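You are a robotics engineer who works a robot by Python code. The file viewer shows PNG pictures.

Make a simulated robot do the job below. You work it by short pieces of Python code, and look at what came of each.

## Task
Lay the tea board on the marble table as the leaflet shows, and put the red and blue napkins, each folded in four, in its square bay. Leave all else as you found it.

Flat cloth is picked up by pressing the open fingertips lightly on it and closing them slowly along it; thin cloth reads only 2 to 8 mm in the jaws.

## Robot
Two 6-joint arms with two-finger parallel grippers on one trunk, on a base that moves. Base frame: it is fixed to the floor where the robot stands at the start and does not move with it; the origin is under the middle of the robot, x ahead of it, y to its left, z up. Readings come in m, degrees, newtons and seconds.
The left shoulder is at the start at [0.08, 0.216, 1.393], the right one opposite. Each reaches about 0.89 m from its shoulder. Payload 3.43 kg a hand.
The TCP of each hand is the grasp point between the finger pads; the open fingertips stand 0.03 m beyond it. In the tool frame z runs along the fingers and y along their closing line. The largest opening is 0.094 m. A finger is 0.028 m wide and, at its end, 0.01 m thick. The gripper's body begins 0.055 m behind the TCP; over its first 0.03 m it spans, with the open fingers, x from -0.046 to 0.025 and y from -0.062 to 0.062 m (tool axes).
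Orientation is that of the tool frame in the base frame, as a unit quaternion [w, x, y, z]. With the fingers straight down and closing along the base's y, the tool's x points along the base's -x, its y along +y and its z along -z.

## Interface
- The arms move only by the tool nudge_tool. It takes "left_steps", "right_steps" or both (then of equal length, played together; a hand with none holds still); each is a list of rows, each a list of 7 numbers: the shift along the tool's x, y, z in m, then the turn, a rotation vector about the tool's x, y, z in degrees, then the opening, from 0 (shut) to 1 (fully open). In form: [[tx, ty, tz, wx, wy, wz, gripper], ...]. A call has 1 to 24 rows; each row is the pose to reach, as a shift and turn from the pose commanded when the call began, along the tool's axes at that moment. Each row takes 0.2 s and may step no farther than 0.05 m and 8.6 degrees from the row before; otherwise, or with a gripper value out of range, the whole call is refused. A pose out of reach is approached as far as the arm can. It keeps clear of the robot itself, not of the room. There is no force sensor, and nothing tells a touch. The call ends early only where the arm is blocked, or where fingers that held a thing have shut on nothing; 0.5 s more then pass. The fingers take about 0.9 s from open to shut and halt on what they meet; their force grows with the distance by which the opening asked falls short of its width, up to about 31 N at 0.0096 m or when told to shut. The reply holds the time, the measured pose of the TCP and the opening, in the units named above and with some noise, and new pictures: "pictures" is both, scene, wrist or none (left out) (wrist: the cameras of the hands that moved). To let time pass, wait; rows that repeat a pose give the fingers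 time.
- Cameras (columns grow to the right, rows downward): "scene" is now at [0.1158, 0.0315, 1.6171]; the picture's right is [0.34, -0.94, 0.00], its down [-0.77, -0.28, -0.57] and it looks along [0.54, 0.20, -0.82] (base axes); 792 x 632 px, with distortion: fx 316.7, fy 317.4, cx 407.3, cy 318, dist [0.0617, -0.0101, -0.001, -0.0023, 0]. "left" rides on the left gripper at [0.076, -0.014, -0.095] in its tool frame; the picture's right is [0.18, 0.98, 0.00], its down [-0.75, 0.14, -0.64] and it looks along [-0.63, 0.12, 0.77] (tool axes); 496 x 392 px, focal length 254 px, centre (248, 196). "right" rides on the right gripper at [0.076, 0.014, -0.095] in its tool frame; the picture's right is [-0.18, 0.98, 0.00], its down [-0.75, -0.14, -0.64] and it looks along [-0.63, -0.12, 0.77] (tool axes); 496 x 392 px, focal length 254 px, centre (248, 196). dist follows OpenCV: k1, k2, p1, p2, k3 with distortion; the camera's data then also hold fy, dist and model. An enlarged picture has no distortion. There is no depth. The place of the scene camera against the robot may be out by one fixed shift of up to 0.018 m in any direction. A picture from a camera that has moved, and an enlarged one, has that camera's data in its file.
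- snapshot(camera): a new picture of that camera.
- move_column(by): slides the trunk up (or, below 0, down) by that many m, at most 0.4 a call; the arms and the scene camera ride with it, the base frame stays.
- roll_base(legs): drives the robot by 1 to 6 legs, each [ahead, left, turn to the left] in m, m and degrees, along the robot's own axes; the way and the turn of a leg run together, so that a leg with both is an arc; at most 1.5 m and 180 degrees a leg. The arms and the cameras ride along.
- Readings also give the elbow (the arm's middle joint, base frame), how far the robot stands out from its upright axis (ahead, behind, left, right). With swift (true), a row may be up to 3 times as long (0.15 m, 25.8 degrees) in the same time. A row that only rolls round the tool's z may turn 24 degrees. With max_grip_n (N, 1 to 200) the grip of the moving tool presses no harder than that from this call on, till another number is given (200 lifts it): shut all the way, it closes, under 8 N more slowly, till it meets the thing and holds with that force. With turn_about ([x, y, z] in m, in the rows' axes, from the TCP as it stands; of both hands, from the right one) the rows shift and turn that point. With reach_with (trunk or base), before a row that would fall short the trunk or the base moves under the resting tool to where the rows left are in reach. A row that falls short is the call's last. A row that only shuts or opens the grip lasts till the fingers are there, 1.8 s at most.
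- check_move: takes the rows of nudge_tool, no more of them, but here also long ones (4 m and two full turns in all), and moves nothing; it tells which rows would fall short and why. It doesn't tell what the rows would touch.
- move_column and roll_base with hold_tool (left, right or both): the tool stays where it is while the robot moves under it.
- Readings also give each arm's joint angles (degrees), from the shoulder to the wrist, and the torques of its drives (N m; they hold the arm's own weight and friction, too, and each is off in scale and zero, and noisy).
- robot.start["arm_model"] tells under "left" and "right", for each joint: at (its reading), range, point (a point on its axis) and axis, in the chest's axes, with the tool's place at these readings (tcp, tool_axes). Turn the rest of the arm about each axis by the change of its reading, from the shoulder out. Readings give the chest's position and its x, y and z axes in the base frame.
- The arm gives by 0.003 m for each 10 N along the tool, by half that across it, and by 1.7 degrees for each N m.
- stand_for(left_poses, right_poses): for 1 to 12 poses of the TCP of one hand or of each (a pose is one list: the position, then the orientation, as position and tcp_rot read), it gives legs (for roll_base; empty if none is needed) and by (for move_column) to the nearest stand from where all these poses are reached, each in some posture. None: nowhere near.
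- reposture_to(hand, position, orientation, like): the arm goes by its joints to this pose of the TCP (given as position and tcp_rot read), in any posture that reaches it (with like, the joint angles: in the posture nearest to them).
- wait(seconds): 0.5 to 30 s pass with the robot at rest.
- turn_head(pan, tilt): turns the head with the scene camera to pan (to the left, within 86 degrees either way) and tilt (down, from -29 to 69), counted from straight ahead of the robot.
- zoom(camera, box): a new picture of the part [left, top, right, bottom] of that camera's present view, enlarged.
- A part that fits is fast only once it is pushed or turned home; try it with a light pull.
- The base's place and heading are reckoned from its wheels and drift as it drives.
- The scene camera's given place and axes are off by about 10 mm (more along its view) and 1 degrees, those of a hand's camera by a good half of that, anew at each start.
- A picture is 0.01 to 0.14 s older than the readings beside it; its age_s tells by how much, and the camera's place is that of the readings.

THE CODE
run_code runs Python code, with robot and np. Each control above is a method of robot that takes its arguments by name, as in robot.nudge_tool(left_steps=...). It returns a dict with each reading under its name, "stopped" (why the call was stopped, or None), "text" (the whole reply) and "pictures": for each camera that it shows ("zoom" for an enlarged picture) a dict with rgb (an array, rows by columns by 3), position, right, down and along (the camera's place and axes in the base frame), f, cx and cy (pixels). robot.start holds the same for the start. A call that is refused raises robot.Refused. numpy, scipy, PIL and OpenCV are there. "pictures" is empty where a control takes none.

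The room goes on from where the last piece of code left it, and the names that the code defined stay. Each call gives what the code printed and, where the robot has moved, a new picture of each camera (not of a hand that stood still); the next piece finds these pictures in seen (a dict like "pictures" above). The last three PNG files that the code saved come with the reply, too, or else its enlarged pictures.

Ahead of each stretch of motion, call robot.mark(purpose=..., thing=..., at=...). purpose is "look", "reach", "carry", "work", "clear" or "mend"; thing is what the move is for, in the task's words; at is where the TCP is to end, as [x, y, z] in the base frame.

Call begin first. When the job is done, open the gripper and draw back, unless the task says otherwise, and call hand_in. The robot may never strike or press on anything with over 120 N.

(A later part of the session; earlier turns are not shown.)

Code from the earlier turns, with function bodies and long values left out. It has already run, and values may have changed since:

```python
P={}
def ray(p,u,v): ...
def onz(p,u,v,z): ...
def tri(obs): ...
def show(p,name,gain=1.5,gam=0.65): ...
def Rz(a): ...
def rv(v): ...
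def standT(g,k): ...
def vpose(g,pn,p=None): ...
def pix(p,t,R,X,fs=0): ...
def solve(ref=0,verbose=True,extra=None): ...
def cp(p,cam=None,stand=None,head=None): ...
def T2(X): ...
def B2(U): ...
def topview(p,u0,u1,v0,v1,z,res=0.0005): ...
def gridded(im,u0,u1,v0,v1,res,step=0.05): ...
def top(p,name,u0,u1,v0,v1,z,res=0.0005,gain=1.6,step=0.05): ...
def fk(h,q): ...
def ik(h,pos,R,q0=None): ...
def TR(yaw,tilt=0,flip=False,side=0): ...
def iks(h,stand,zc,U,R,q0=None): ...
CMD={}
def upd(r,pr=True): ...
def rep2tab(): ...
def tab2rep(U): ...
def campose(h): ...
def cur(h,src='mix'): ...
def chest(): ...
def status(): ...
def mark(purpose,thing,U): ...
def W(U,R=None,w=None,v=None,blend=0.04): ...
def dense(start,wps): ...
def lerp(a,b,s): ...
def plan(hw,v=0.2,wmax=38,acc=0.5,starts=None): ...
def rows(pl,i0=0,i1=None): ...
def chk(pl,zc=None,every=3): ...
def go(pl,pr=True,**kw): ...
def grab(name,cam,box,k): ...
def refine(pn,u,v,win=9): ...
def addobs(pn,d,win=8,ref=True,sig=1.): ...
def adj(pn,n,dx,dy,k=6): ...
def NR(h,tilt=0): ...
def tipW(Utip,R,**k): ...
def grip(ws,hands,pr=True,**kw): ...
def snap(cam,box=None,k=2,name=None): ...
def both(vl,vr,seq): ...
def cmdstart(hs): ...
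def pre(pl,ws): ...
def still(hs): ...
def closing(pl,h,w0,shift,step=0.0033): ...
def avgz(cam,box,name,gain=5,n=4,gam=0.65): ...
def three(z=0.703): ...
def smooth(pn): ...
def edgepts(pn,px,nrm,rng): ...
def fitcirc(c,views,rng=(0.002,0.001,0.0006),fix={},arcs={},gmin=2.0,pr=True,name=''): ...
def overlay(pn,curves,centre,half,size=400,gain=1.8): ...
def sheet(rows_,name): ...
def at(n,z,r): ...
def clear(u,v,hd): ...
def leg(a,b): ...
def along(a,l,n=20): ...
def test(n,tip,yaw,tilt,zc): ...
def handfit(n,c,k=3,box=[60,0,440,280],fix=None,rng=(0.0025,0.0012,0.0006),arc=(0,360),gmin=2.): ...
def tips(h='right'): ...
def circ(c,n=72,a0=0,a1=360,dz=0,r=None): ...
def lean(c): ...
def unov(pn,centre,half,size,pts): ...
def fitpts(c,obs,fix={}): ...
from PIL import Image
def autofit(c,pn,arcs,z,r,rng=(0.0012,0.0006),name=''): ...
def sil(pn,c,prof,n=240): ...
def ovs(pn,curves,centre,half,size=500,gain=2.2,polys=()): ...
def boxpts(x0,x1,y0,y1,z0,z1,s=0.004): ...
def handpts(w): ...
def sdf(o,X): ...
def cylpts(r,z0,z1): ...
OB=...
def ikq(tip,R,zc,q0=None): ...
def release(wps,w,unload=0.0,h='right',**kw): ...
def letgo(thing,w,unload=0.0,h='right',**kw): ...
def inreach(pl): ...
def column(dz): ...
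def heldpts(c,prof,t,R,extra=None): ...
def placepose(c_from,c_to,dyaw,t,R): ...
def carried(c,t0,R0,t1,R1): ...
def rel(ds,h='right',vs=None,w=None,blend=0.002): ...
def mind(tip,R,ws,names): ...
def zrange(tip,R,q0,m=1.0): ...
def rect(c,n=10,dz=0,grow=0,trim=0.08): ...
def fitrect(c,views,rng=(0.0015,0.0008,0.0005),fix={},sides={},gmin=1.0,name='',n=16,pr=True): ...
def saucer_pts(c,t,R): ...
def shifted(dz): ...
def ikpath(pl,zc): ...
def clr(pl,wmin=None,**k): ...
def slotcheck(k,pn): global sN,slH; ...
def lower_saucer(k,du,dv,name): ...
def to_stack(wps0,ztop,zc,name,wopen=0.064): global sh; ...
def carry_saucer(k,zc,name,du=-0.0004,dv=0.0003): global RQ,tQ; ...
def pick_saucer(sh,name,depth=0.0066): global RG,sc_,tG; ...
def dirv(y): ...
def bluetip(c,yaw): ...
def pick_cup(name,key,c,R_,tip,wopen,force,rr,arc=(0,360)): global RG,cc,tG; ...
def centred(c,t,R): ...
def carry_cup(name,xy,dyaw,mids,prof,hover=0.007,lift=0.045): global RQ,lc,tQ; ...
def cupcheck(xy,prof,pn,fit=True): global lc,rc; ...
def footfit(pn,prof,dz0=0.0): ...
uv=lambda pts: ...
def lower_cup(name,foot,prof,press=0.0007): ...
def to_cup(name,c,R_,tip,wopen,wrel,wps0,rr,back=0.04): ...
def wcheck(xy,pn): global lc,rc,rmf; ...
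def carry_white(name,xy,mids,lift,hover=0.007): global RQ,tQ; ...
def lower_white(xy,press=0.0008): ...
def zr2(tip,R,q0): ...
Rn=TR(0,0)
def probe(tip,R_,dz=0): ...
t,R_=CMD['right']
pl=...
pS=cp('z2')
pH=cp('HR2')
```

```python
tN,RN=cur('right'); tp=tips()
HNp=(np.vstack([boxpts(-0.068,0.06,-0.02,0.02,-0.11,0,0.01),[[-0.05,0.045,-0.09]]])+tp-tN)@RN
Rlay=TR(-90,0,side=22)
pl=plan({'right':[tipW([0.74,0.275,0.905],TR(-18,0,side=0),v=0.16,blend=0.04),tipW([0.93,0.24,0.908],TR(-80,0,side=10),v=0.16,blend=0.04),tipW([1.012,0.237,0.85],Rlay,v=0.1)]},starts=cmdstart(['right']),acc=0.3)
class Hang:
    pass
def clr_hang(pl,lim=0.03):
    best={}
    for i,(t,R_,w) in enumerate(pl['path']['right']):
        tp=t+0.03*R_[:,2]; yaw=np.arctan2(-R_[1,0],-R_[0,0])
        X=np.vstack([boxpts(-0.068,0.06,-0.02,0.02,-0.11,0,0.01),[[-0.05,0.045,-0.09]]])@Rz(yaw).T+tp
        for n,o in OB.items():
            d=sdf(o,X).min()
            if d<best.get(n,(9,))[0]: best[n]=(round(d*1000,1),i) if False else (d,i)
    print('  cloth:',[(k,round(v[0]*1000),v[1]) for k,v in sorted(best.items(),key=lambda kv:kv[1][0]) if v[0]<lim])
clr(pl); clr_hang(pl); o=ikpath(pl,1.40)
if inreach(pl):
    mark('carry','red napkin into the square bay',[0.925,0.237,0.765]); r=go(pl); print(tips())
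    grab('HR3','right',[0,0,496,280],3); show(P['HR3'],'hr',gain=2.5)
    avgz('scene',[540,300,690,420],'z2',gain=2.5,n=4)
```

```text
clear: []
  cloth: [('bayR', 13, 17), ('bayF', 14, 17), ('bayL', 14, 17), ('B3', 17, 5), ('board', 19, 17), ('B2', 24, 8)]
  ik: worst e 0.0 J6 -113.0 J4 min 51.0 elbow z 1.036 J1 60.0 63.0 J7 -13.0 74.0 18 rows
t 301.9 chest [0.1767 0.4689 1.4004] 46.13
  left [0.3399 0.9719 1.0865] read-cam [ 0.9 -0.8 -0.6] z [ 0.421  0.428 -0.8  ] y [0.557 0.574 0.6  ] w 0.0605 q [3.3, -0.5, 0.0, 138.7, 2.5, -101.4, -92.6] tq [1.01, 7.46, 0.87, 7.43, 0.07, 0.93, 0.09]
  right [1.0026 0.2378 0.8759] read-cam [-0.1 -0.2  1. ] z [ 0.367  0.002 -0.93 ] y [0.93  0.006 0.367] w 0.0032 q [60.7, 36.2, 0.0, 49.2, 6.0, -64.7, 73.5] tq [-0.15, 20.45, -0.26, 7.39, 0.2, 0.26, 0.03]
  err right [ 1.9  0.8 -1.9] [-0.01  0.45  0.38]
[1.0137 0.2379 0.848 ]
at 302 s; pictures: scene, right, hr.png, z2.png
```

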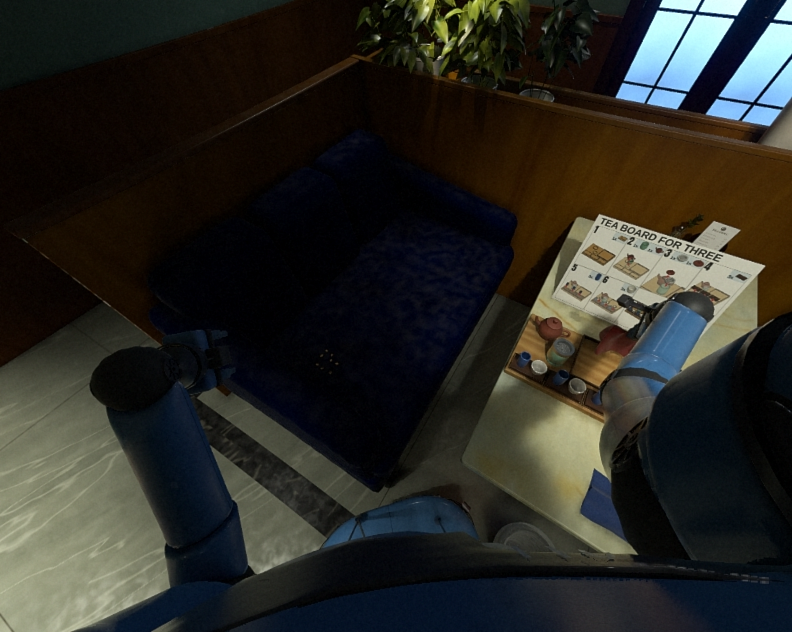

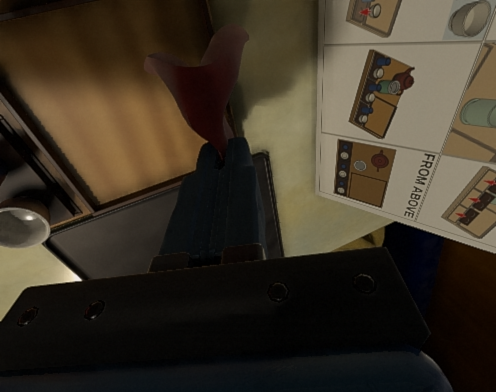

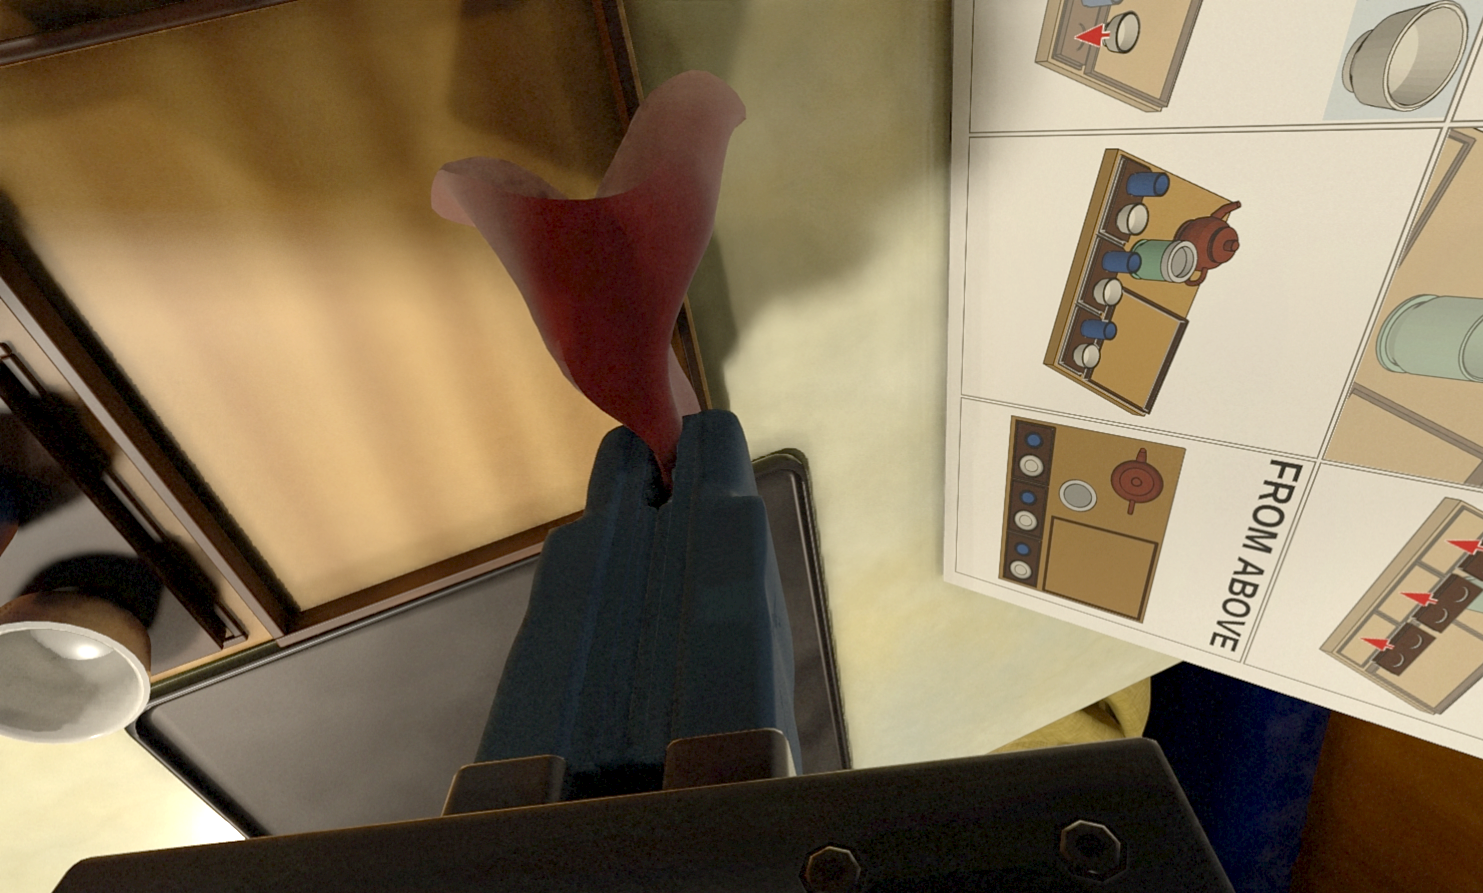

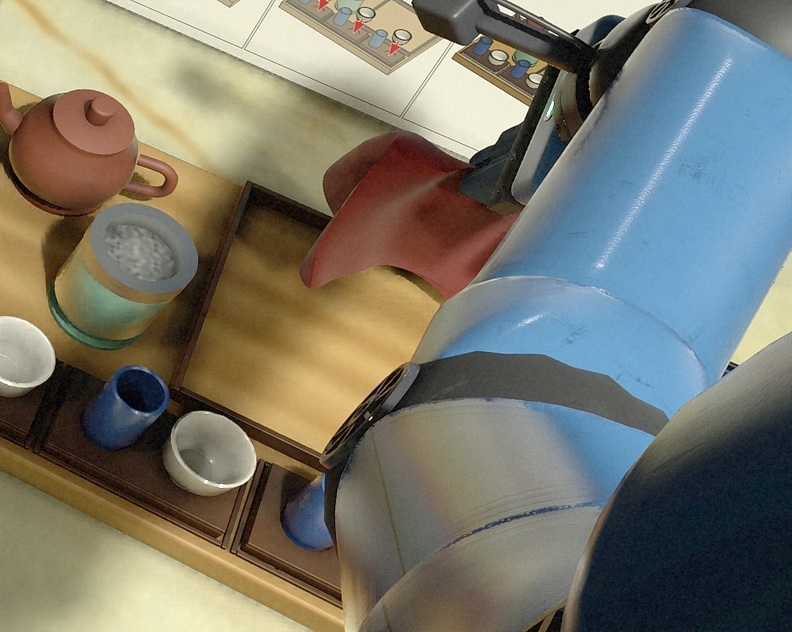

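```python
avgz('scene',[590,315,650,363],'z3',gain=3.5,n=8)
avgz('right',[130,10,270,121],'z1',gain=4,n=6)
pS=cp('z2'); pH=cp('HR3'); tp=tips()
for n,a,b in (('lead corner',(432,190),(303,282)),('trail corner',(700,70),(325,185)),('ridge end',(570,200),(395,131))):
    X,e=tri([(pH,*a),(pS,*b)]); print(n,T2(X),T2(X)-tp,e)
for z in (0.74,0.75,0.76):
    print(z,[T2(onz(pS,x,y,z)).round(3) for x,y in ((312,289),(385,265),(445,295))])
```

```text
lead corner [0.9899 0.28   0.7438] [-0.0238  0.0421 -0.1042] [0.0009, 0.0009]
trail corner [1.0637 0.2874 0.7459] [ 0.05    0.0495 -0.1021] [0.0016, 0.0016]
ridge end [1.0051 0.2948 0.8705] [-0.0085  0.0568  0.0224] [0.0015, 0.0015]
0.74 [array([0.991, 0.274, 0.74 ]), array([1.03 , 0.241, 0.74 ]), array([1.027, 0.207, 0.74 ])]
0.75 [array([0.983, 0.277, 0.75 ]), array([1.021, 0.245, 0.75 ]), array([1.019, 0.211, 0.75 ])]
0.76 [array([0.975, 0.28 , 0.76 ]), array([1.013, 0.248, 0.76 ]), array([1.01 , 0.215, 0.76 ])]
at 302 s; pictures: z3.png, z1.png
```

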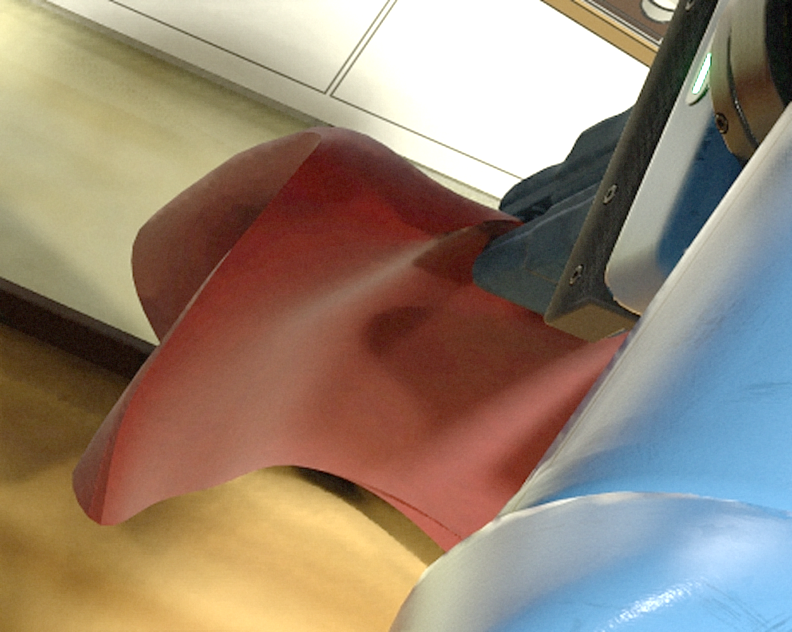

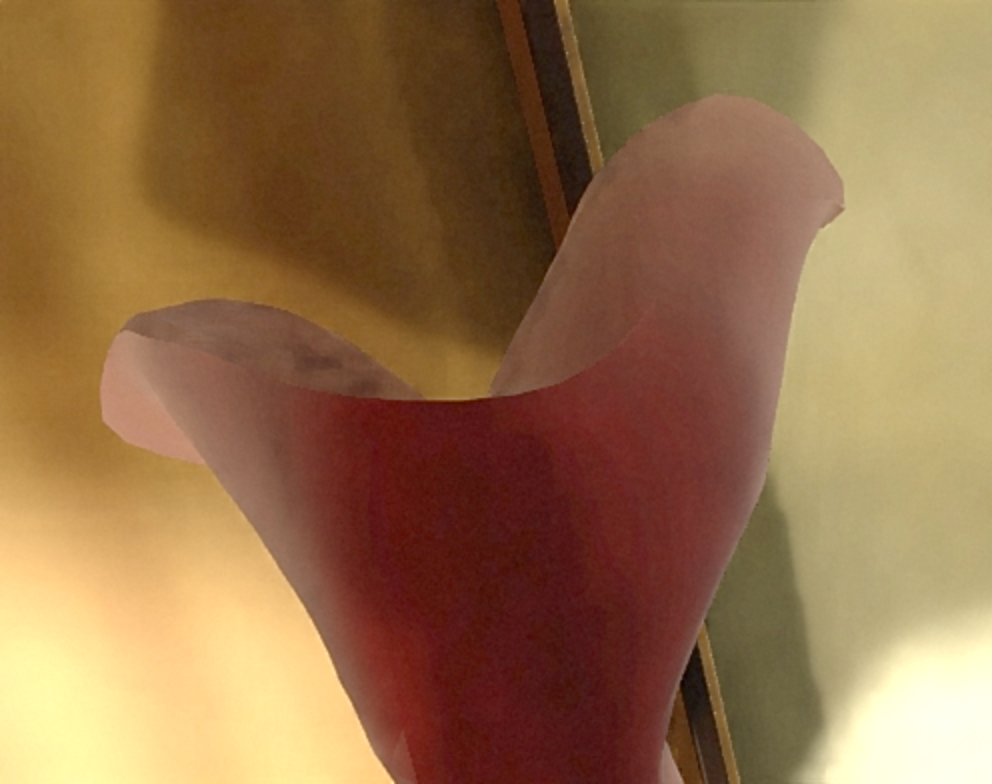

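```python
def L(u,z,s,v=0.2385): return dict(tip=[u,v,z],R=TR(-90,0,side=s))
way=[(1.047,0.836,32,0.06),(1.043,0.824,32,0.04),(1.008,0.820,31,0.05),(0.975,0.805,29,0.05),(0.949,0.780,26,0.05),(0.935,0.755,22,0.04),(0.931,0.738,20,0.03)]
pl=plan({'right':[tipW([u,0.2385,z],TR(-90,0,side=s),v=v_,blend=0.008) for u,z,s,v_ in way]})
clr(pl,wmin=0.004); o=ikpath(pl,1.40)
if inreach(pl):
    mark('carry','red napkin into the square bay',pl['path']['right'][-1][0]); r=go(pl); print(tips())
    grab('HR4','right',[0,0,496,280],3); show(P['HR4'],'hr',gain=2.5)
    avgz('scene',[560,315,660,395],'z2',gain=2.8,n=4)
```

```text
clear: [('board', 'fm', 12.7, 21.0), ('board', 'fp', 17.7, 21.0), ('B3', 'body', 17.9, 21.0)]
  ik: worst e 0.0 J6 -60.0 J4 min 40.0 elbow z 1.079 J1 61.0 63.0 J7 70.0 73.0 21 rows
t 306.8 chest [0.1765 0.4689 1.4004] 46.13
  left [0.3397 0.9719 1.0866] read-cam [ 0.9 -0.8 -0.7] z [ 0.421  0.428 -0.8  ] y [0.557 0.574 0.6  ] w 0.0605 q [3.3, -0.5, 0.0, 138.7, 2.5, -101.4, -92.6] tq [1.19, 7.77, 0.78, 7.66, 0.07, 0.97, 0.07]
  right [0.9203 0.238  0.7661] read-cam [-0.3 -0.   1.1] z [ 0.348  0.005 -0.938] y [ 0.938 -0.002  0.348] w 0.0032 q [63.0, 25.6, 0.0, 47.0, 7.5, -53.4, 69.7] tq [-0.17, 17.62, -0.34, 6.76, 0.12, 0.25, 0.09]
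  err right [-0.4 -0.5 -0.1] [ 0.3  -0.34 -0.04]
[0.9307 0.2381 0.7379]
at 307 s; pictures: scene, right, hr.png, z2.png
```

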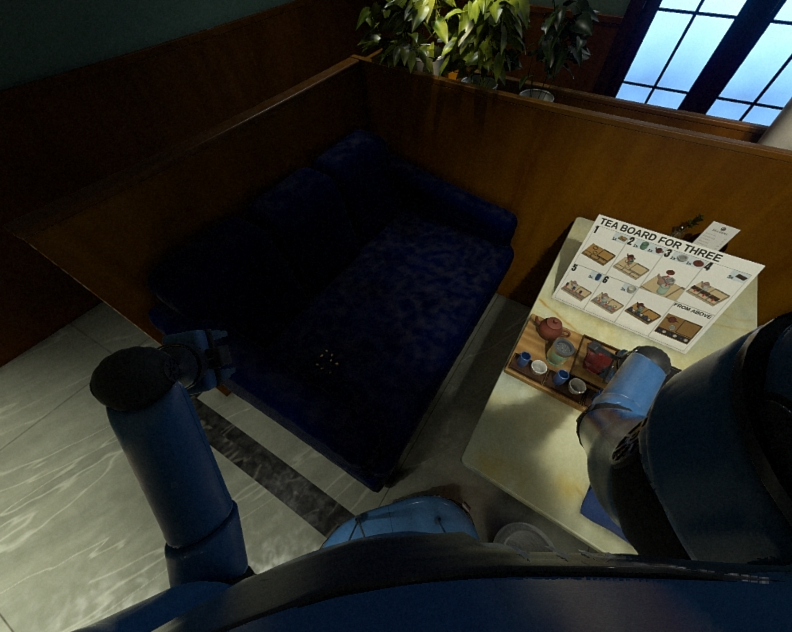

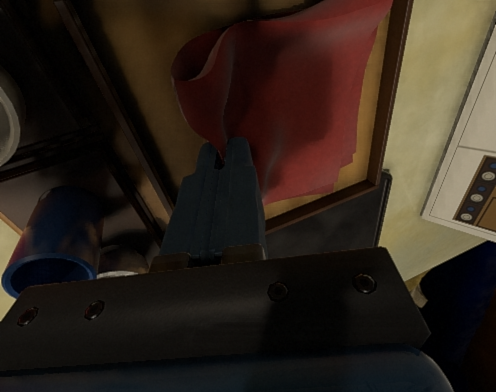

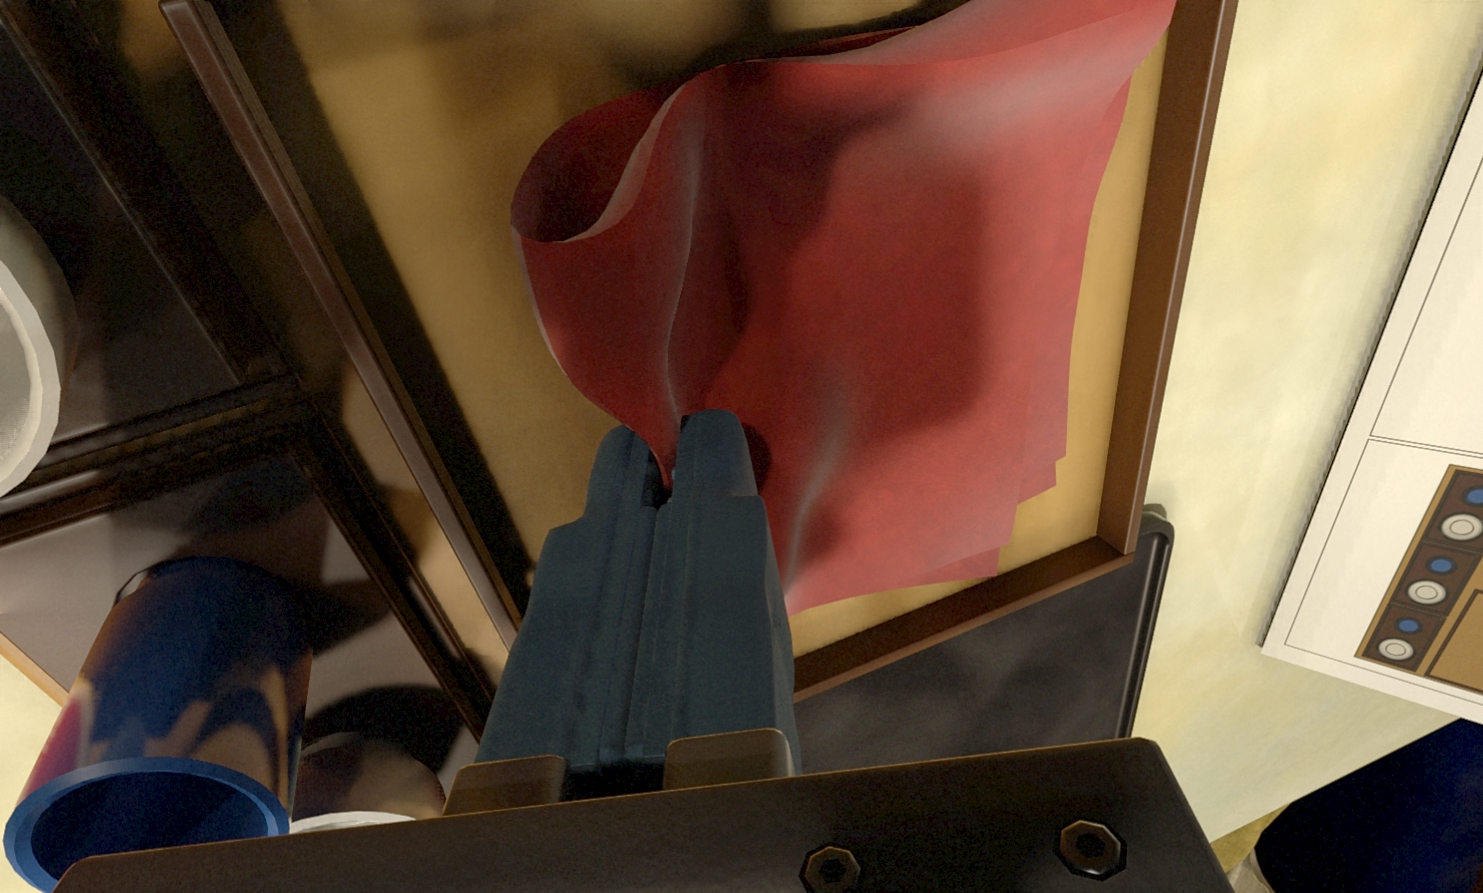

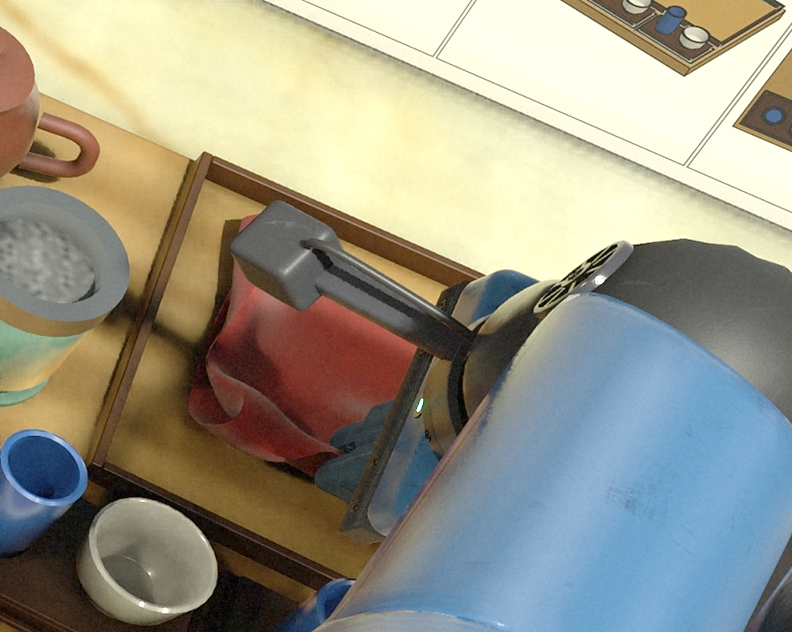

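```python
a=top(cp('HR4'),None,0.87,1.07,0.14,0.34,0.724,res=0.00028,gain=2.8,step=0.02)
b=top(cp('z2'),None,0.87,1.07,0.14,0.34,0.724,res=0.00028,gain=2.8,step=0.02)
Image.fromarray(np.hstack([a,b])).save('t1.png')
```

```text
at 307 s; pictures: t1.png
```

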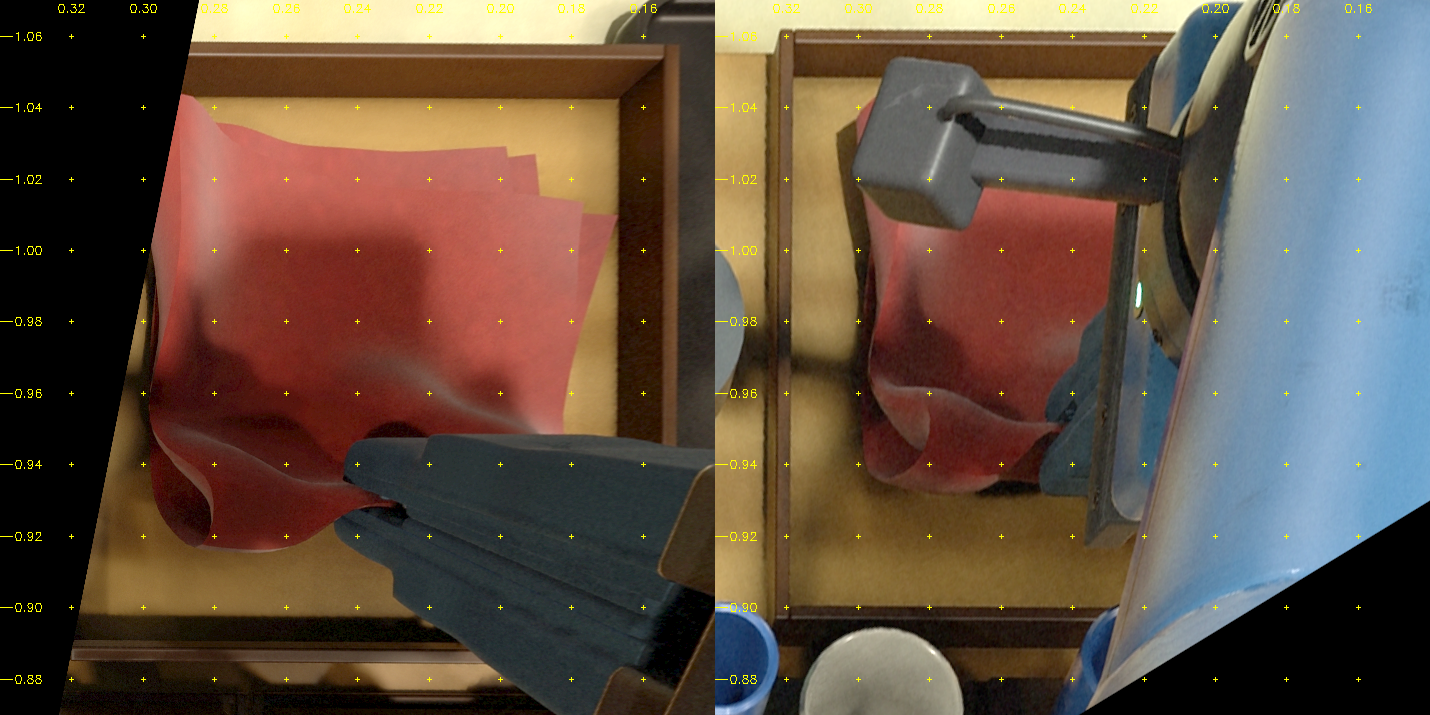

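```python
letgo('red napkin',0.034)
tp=tips(); t,Rm=cur('right')
pl=plan({'right':[tipW(tp+[-0.012,0,0.03],Rm,w=0.036,v=0.05,blend=0.008),tipW([0.905,0.23,0.82],TR(-85,0,side=14),w=0.04,v=0.15,blend=0.02),tipW([0.76,0.14,0.82],TR(-35,0,side=4),w=0.05,v=0.23,blend=0.06),tipW([0.61,0.079,0.775],Rn,w=0.055,v=0.23,blend=0.02),tipW([0.606,0.078,0.742],Rn,w=0.055,v=0.1)]})
clr(pl); o=ikpath(pl,1.40)
if inreach(pl):
    mark('reach','blue napkin',[0.604,0.078,0.732]); r=go(pl); print(tips())
    grab('HB','right',[0,0,496,280],3); show(P['HB'],'hr',gain=2.5)
    top(cp('HB'),'t1',0.52,0.72,-0.08,0.24,0.7025,res=0.0003,gain=2.5,step=0.02)
    avgz('scene',[565,320,655,400],'z2',gain=2.5,n=4)
```

```text
clear: [('board', 'fm', 7.4, 0.0), ('bayN', 'fm', 9.2, 0.0), ('B3', 'body', 17.8, 0.0), ('B3', 'fm', 18.0, 3.0)]
  ik: worst e 0.0 J6 -96.0 J4 min 50.0 elbow z 1.04 J1 63.0 100.0 J7 -54.0 71.0 19 rows
t 311.9 chest [0.1765 0.4689 1.4004] 46.13
  left [0.3397 0.9719 1.0866] read-cam [ 0.9 -0.8 -0.7] z [ 0.421  0.428 -0.8  ] y [0.557 0.574 0.6  ] w 0.0605 q [3.3, -0.5, 0.0, 138.7, 2.5, -101.4, -92.6] tq [1.09, 7.6, 0.72, 7.67, 0.06, 0.89, 0.04]
  right [0.6047 0.0791 0.7708] read-cam [ 0.3 -0.   1.2] z [ 0.006 -0.002 -1.   ] y [ 0.003  1.    -0.002] w 0.0544 q [100.1, 2.8, 0.0, 82.4, 0.2, -85.0, -53.8] tq [0.18, 9.64, -0.38, 6.81, -0.04, -0.15, 0.03]
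  err right [-1.3  1.1 -1.2] [-0.09 -0.34 -0.19]
[0.6049 0.0791 0.7408]
at 312 s; pictures: scene, right, hr.png, t1.png, z2.png
```

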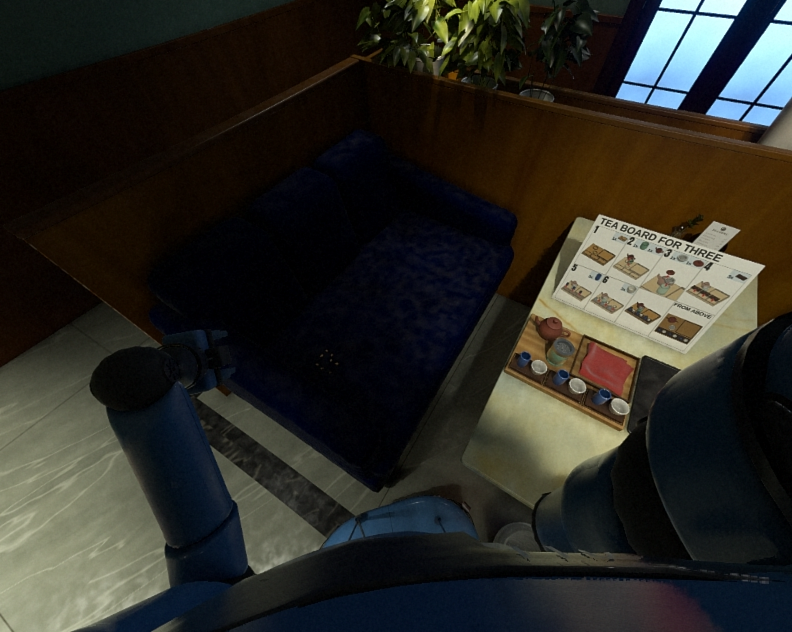

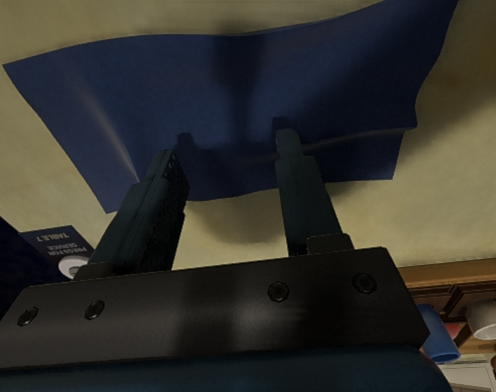

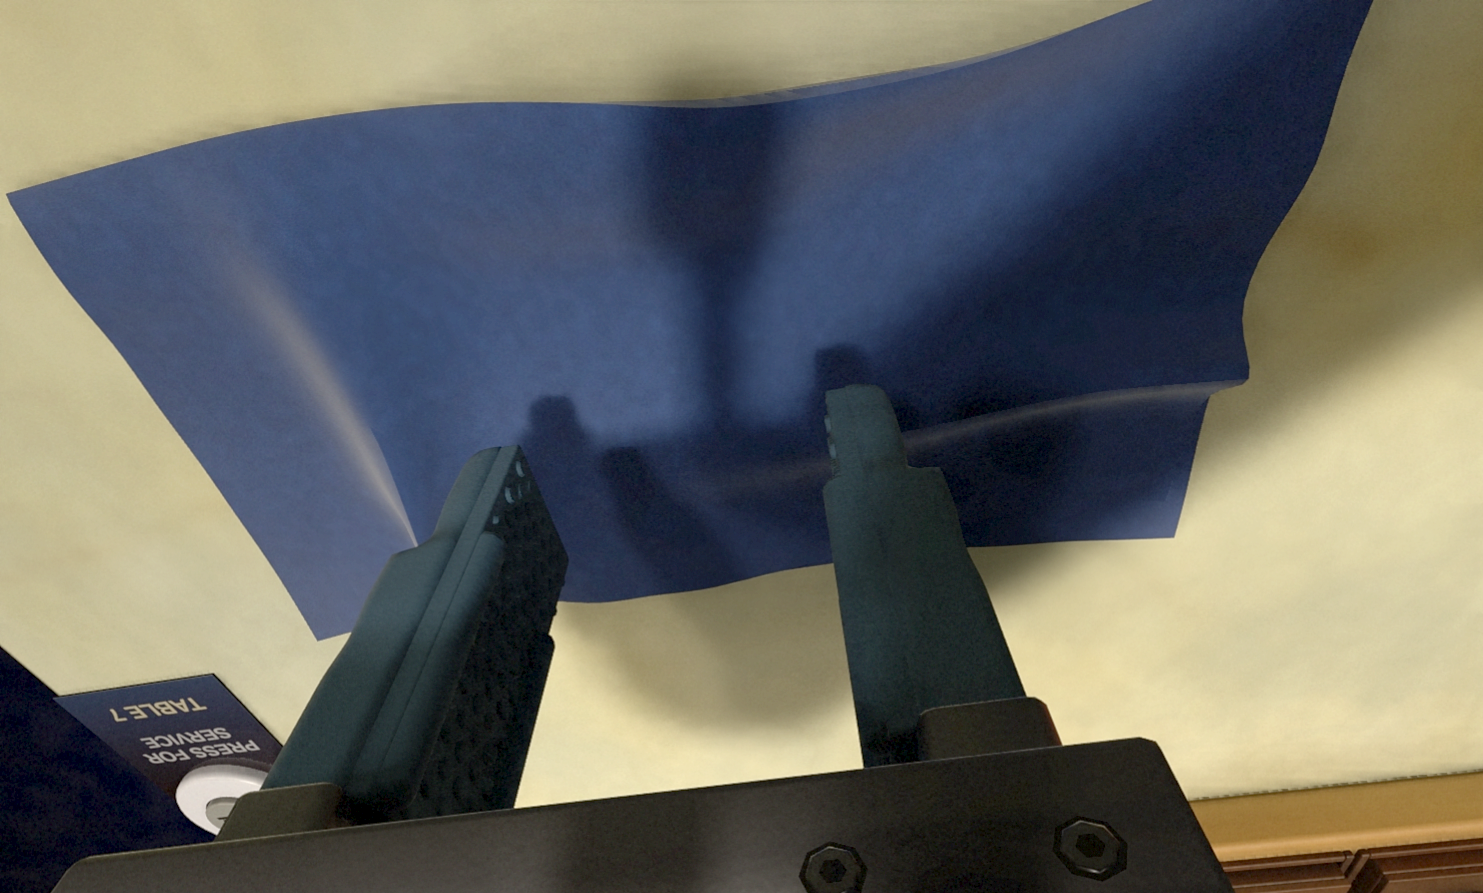

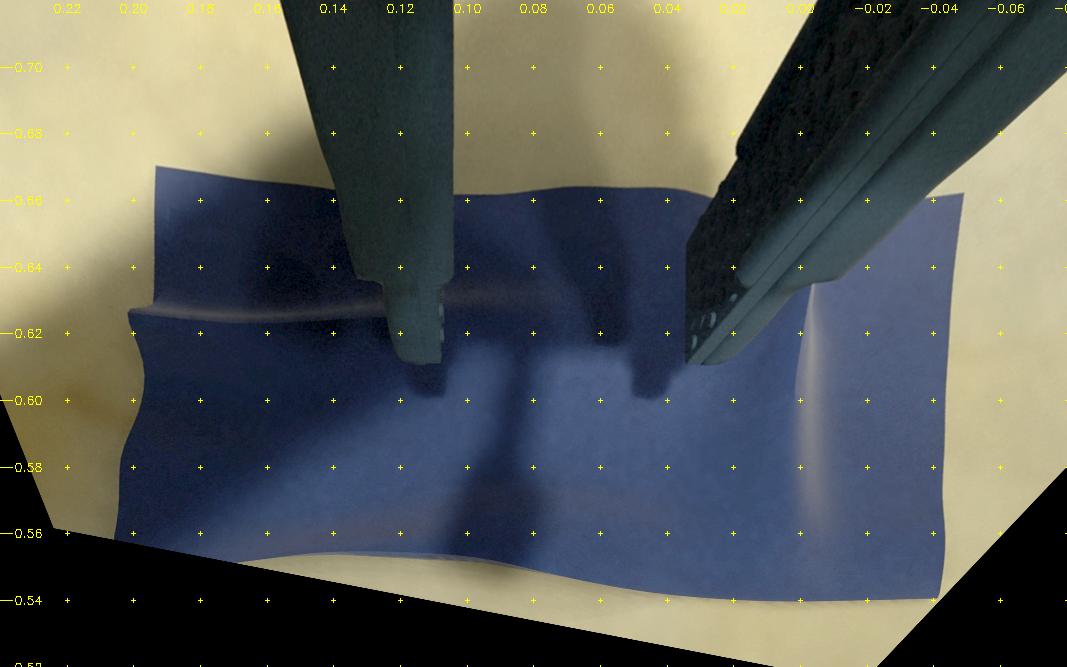

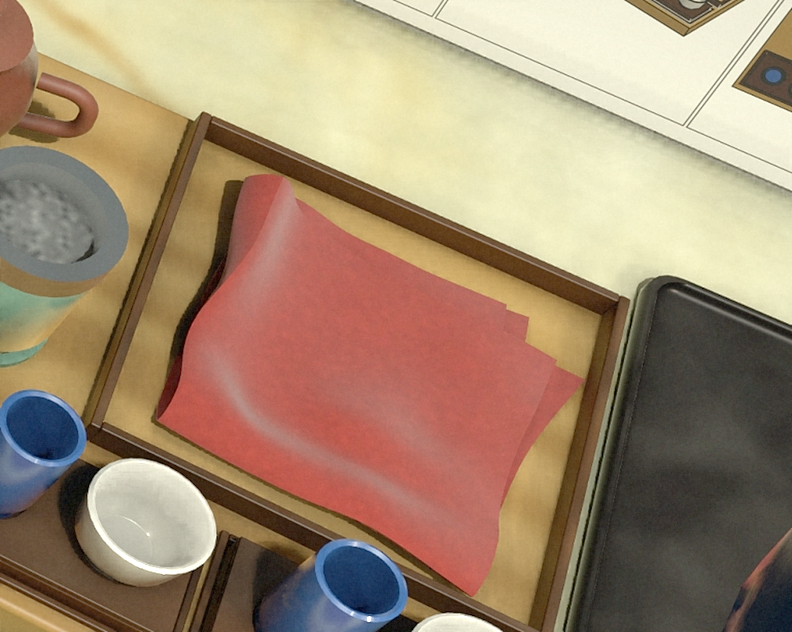

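```python
Rnb=TR(-3,0)
pl=plan({'right':[tipW([0.6015,0.0735,0.712],Rnb,w=0.055,v=0.06,blend=0.003),tipW([0.6015,0.0735,0.6986],Rnb,w=0.055,v=0.022)]})
if inreach(pl):
    mark('reach','blue napkin',[0.6015,0.0735,0.729]); r=go(pl); print(tips())
```

```text
t 313.2 chest [0.1763 0.469  1.4005] 46.13
  left [0.3395 0.972  1.0866] read-cam [ 1.  -0.8 -0.6] z [ 0.422  0.428 -0.8  ] y [0.557 0.574 0.601] w 0.0605 q [3.3, -0.5, 0.0, 138.7, 2.5, -101.4, -92.6] tq [0.99, 7.35, 0.79, 7.32, 0.04, 1.01, 0.07]
  right [0.6022 0.073  0.7303] read-cam [ 0.2 -0.1  1.2] z [ 0.002  0.005 -1.   ] y [0.053 0.999 0.005] w 0.054 q [101.0, 5.6, 0.0, 71.5, 0.2, -77.3, -51.9] tq [-0.44, 9.52, -0.34, 4.5, -0.09, 0.21, 0.09]
  err right [ 0.7 -0.5  1.7] [ 0.26 -0.09 -0.02]
[0.6022 0.0732 0.7003]
at 313 s; pictures: scene, right
```

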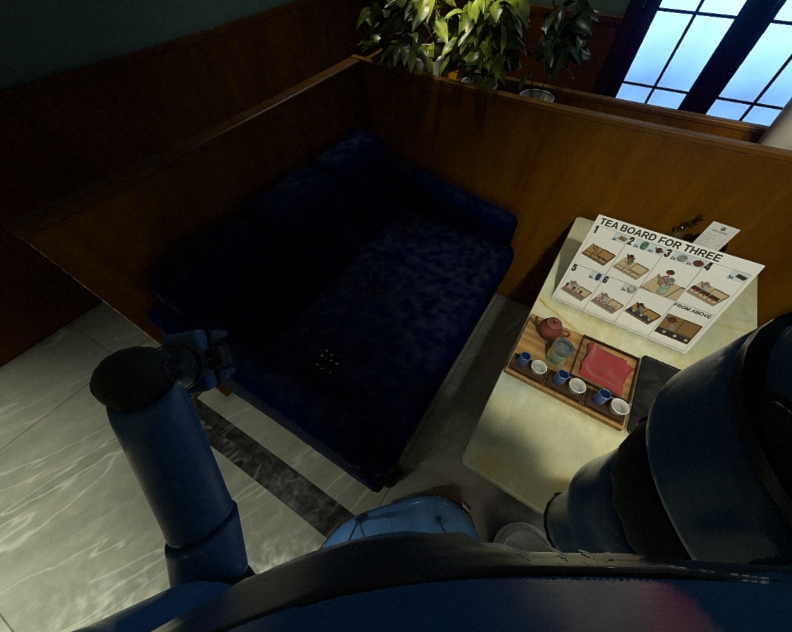

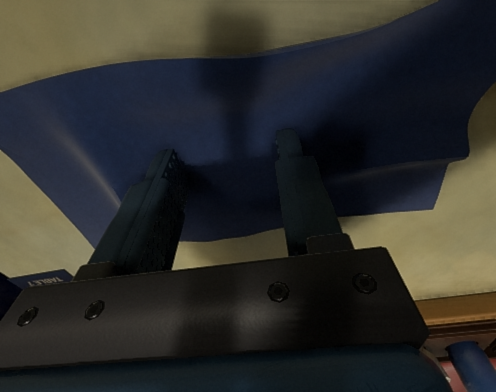

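```python
pl=still(['right']); t,R_,w=pl['path']['right'][0]; yv=R_[:,1]*[1,1,0]
pl['path']['right']=[(t+0.0016*yv+[0,0,-0.0001],R_,0.051)]
pl=closing(pl,'right',0.051,0.0238*yv)
if inreach(pl):
    mark('work','blue napkin: pinch the middle for the second fold',pl['path']['right'][-1][0]); r=go(pl); print(tips())
    grab('HB1','right',[0,0,496,280],3); show(P['HB1'],'hr',gain=3)
    top(cp('HB1'),'t1',0.52,0.72,-0.08,0.24,0.7025,res=0.0003,gain=2.5,step=0.02)
```

```text
t 316.7 chest [0.1761 0.4692 1.4004] 46.13
  left [0.3393 0.9722 1.0865] read-cam [ 0.9 -0.9 -0.7] z [ 0.422  0.428 -0.8  ] y [0.557 0.574 0.601] w 0.0605 q [3.3, -0.5, 0.0, 138.7, 2.5, -101.4, -92.6] tq [0.97, 7.67, 0.78, 7.66, 0.07, 0.95, 0.06]
  right [0.6035 0.0982 0.7304] read-cam [ 0.2 -0.1  1.2] z [ 0.001 -0.005 -1.   ] y [ 0.048  0.999 -0.005] w 0.0115 q [98.2, 2.0, 0.0, 75.8, -0.2, -77.6, -49.3] tq [-0.4, 6.63, -0.33, 4.32, 0.18, -0.34, 0.06]
  err right [ 0.6 -0.7  1.9] [-0.29 -0.06  0.25]
[0.6035 0.098  0.7004]
at 317 s; pictures: scene, right, hr.png, t1.png
```

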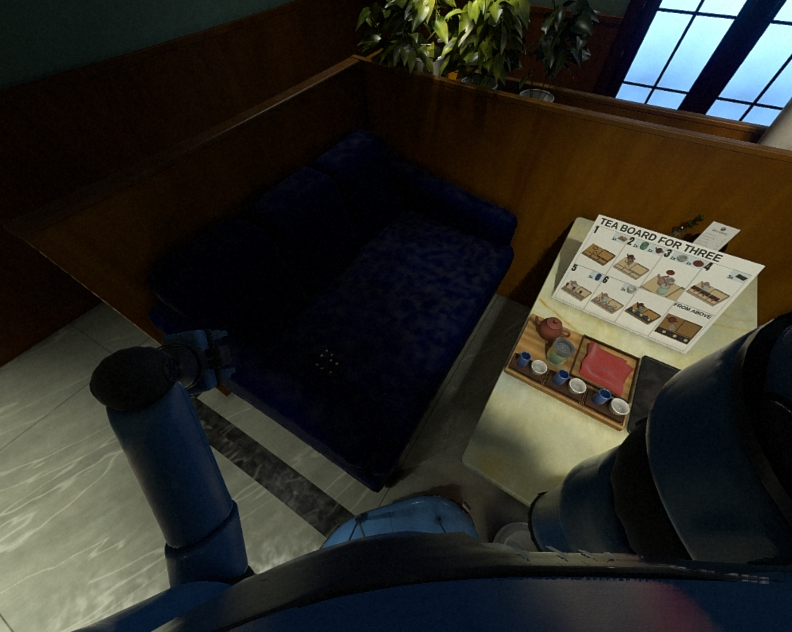

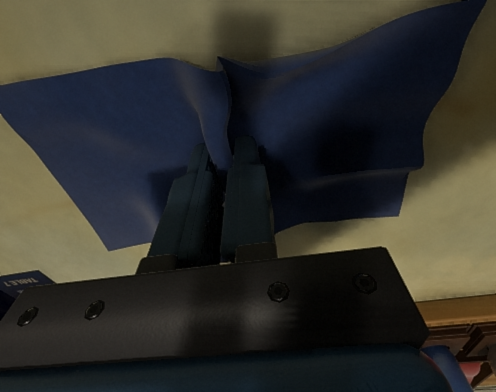

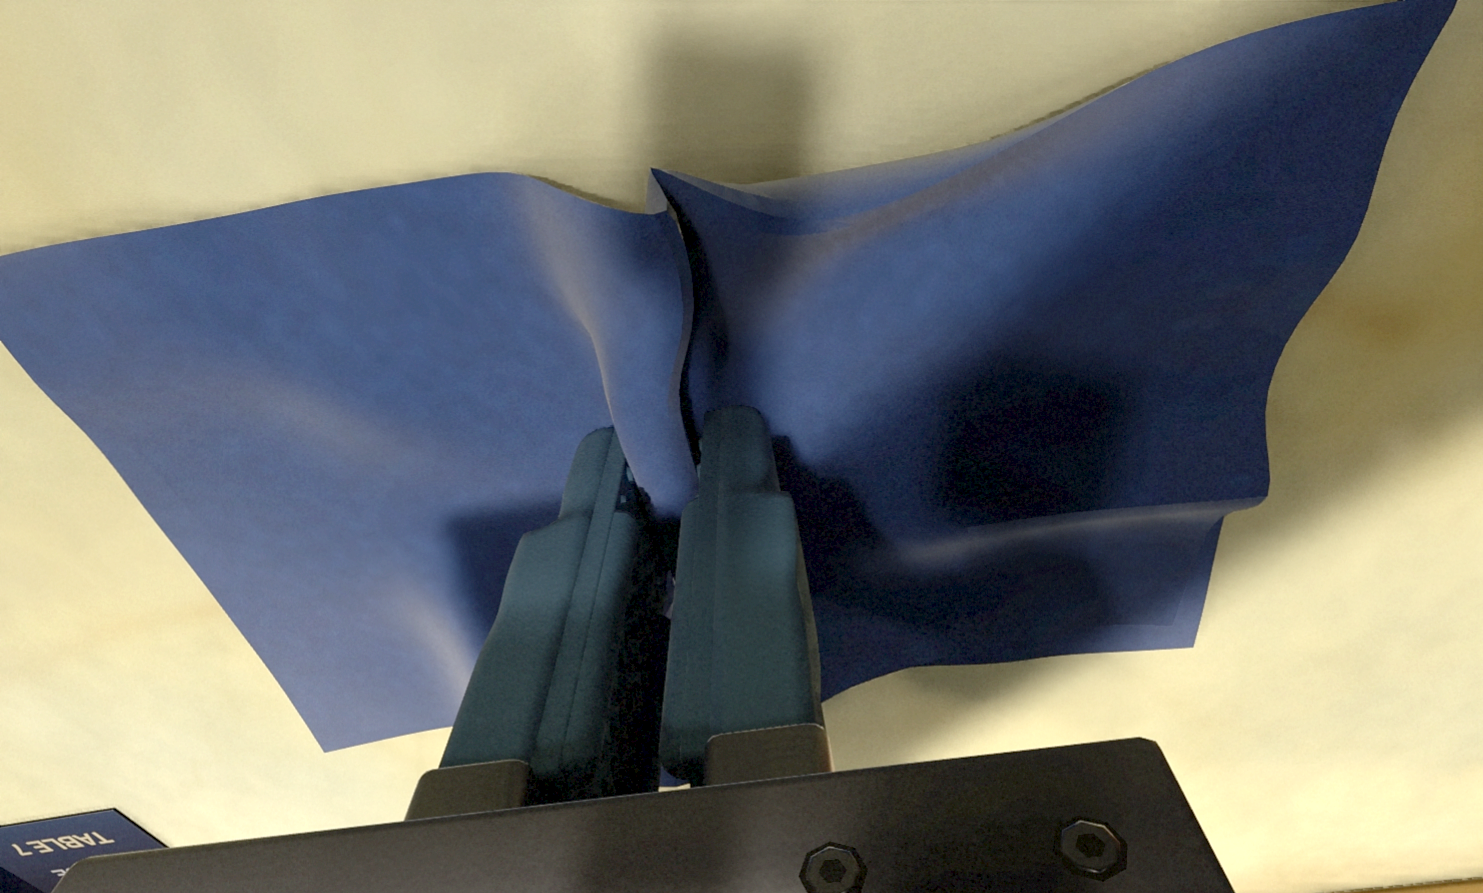

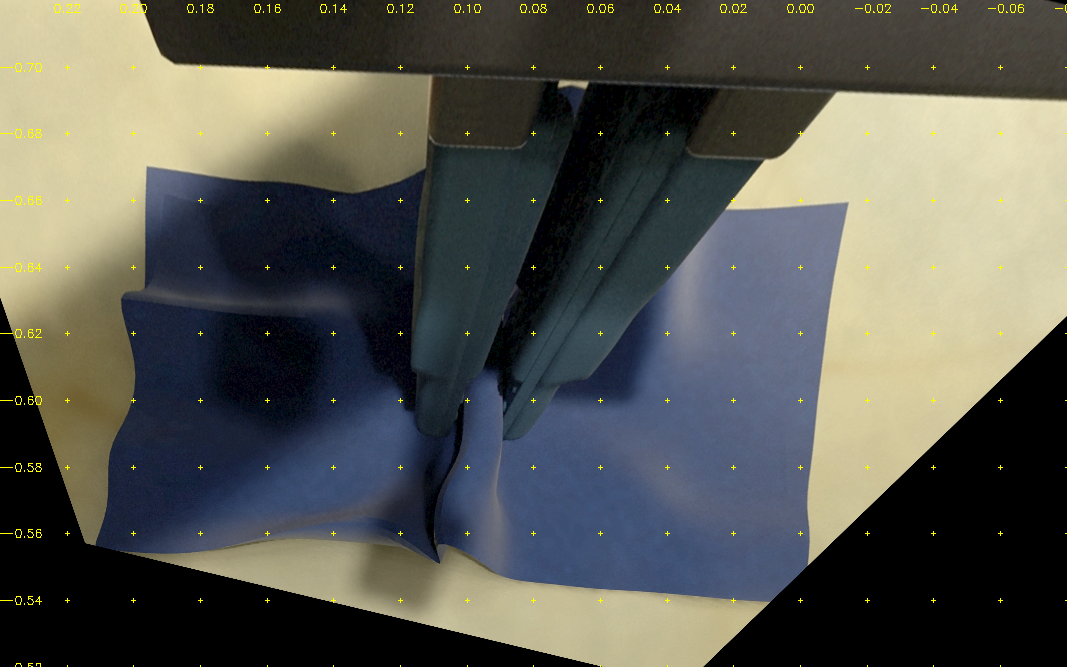

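```python
p=avgz('right',[165,40,285,200],'z1',gain=5,n=8)
r=robot.snapshot(camera='right'); print({k:v for k,v in r.items() if k in ('clock','right_width','text')})
```

```text
{'text': 'taken'}
at 317 s; pictures: z1.png
```

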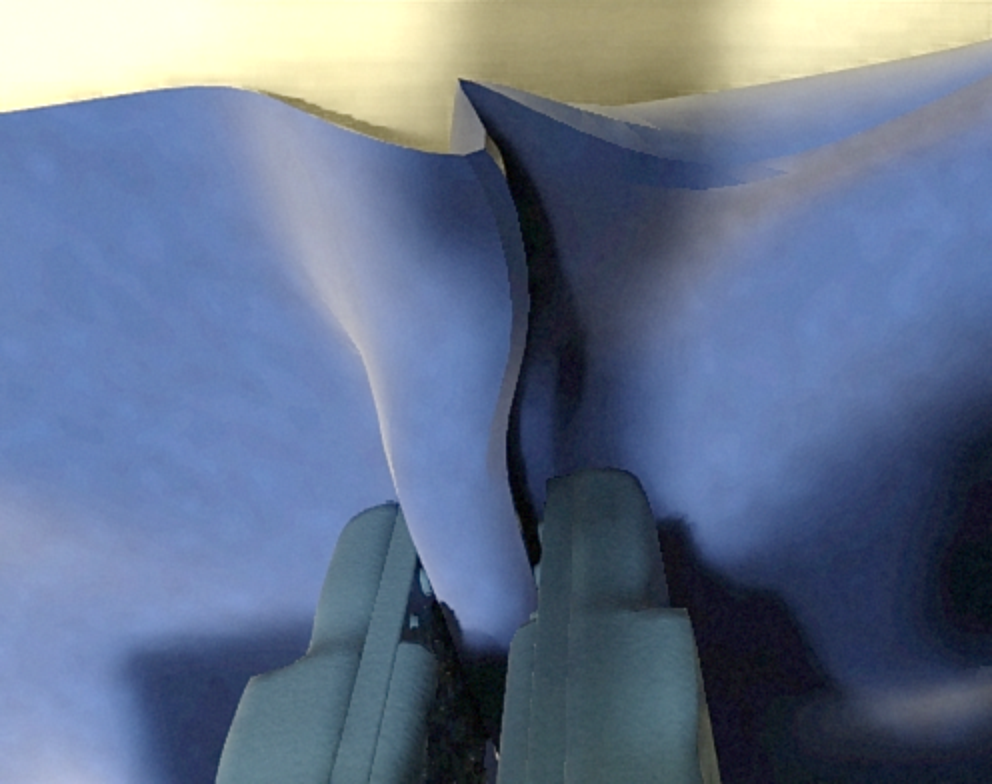

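```python
pl=plan({'right':[tipW([0.6035,0.099,0.712],Rnb,v=0.03,blend=0.004),tipW([0.607,0.1,0.75],Rnb,v=0.07,blend=0.015),tipW([0.625,0.108,0.85],Rnb,v=0.1)]},starts=cmdstart(['right']))
if inreach(pl):
    mark('work','blue napkin: lift so that it hangs folded in four',pl['path']['right'][-1][0]); r=go(pl); print(tips())
    grab('HB2','right',[0,0,496,280],3); show(P['HB2'],'hr',gain=3)
```

```text
t 319.3 chest [0.1766 0.4688 1.4004] 46.13
  left [0.3397 0.9718 1.0866] read-cam [ 1.  -0.8 -0.7] z [ 0.421  0.428 -0.8  ] y [0.557 0.574 0.6  ] w 0.0605 q [3.3, -0.5, 0.0, 138.7, 2.5, -101.4, -92.6] tq [1.06, 7.87, 0.77, 7.43, 0.06, 0.86, 0.09]
  right [0.6259 0.1083 0.8801] read-cam [ 0.4 -0.   1.5] z [-0.001 -0.002 -1.   ] y [ 0.049  0.999 -0.002] w 0.0115 q [94.4, 1.0, 0.0, 104.3, -0.1, -105.2, -45.6] tq [-0.33, 9.2, -0.31, 6.77, 0.07, -0.17, 0.09]
  err right [0.9 0.3 0.1] [-0.1   0.06  0.19]
[0.6258 0.1082 0.8501]
at 320 s; pictures: scene, right, hr.png
```

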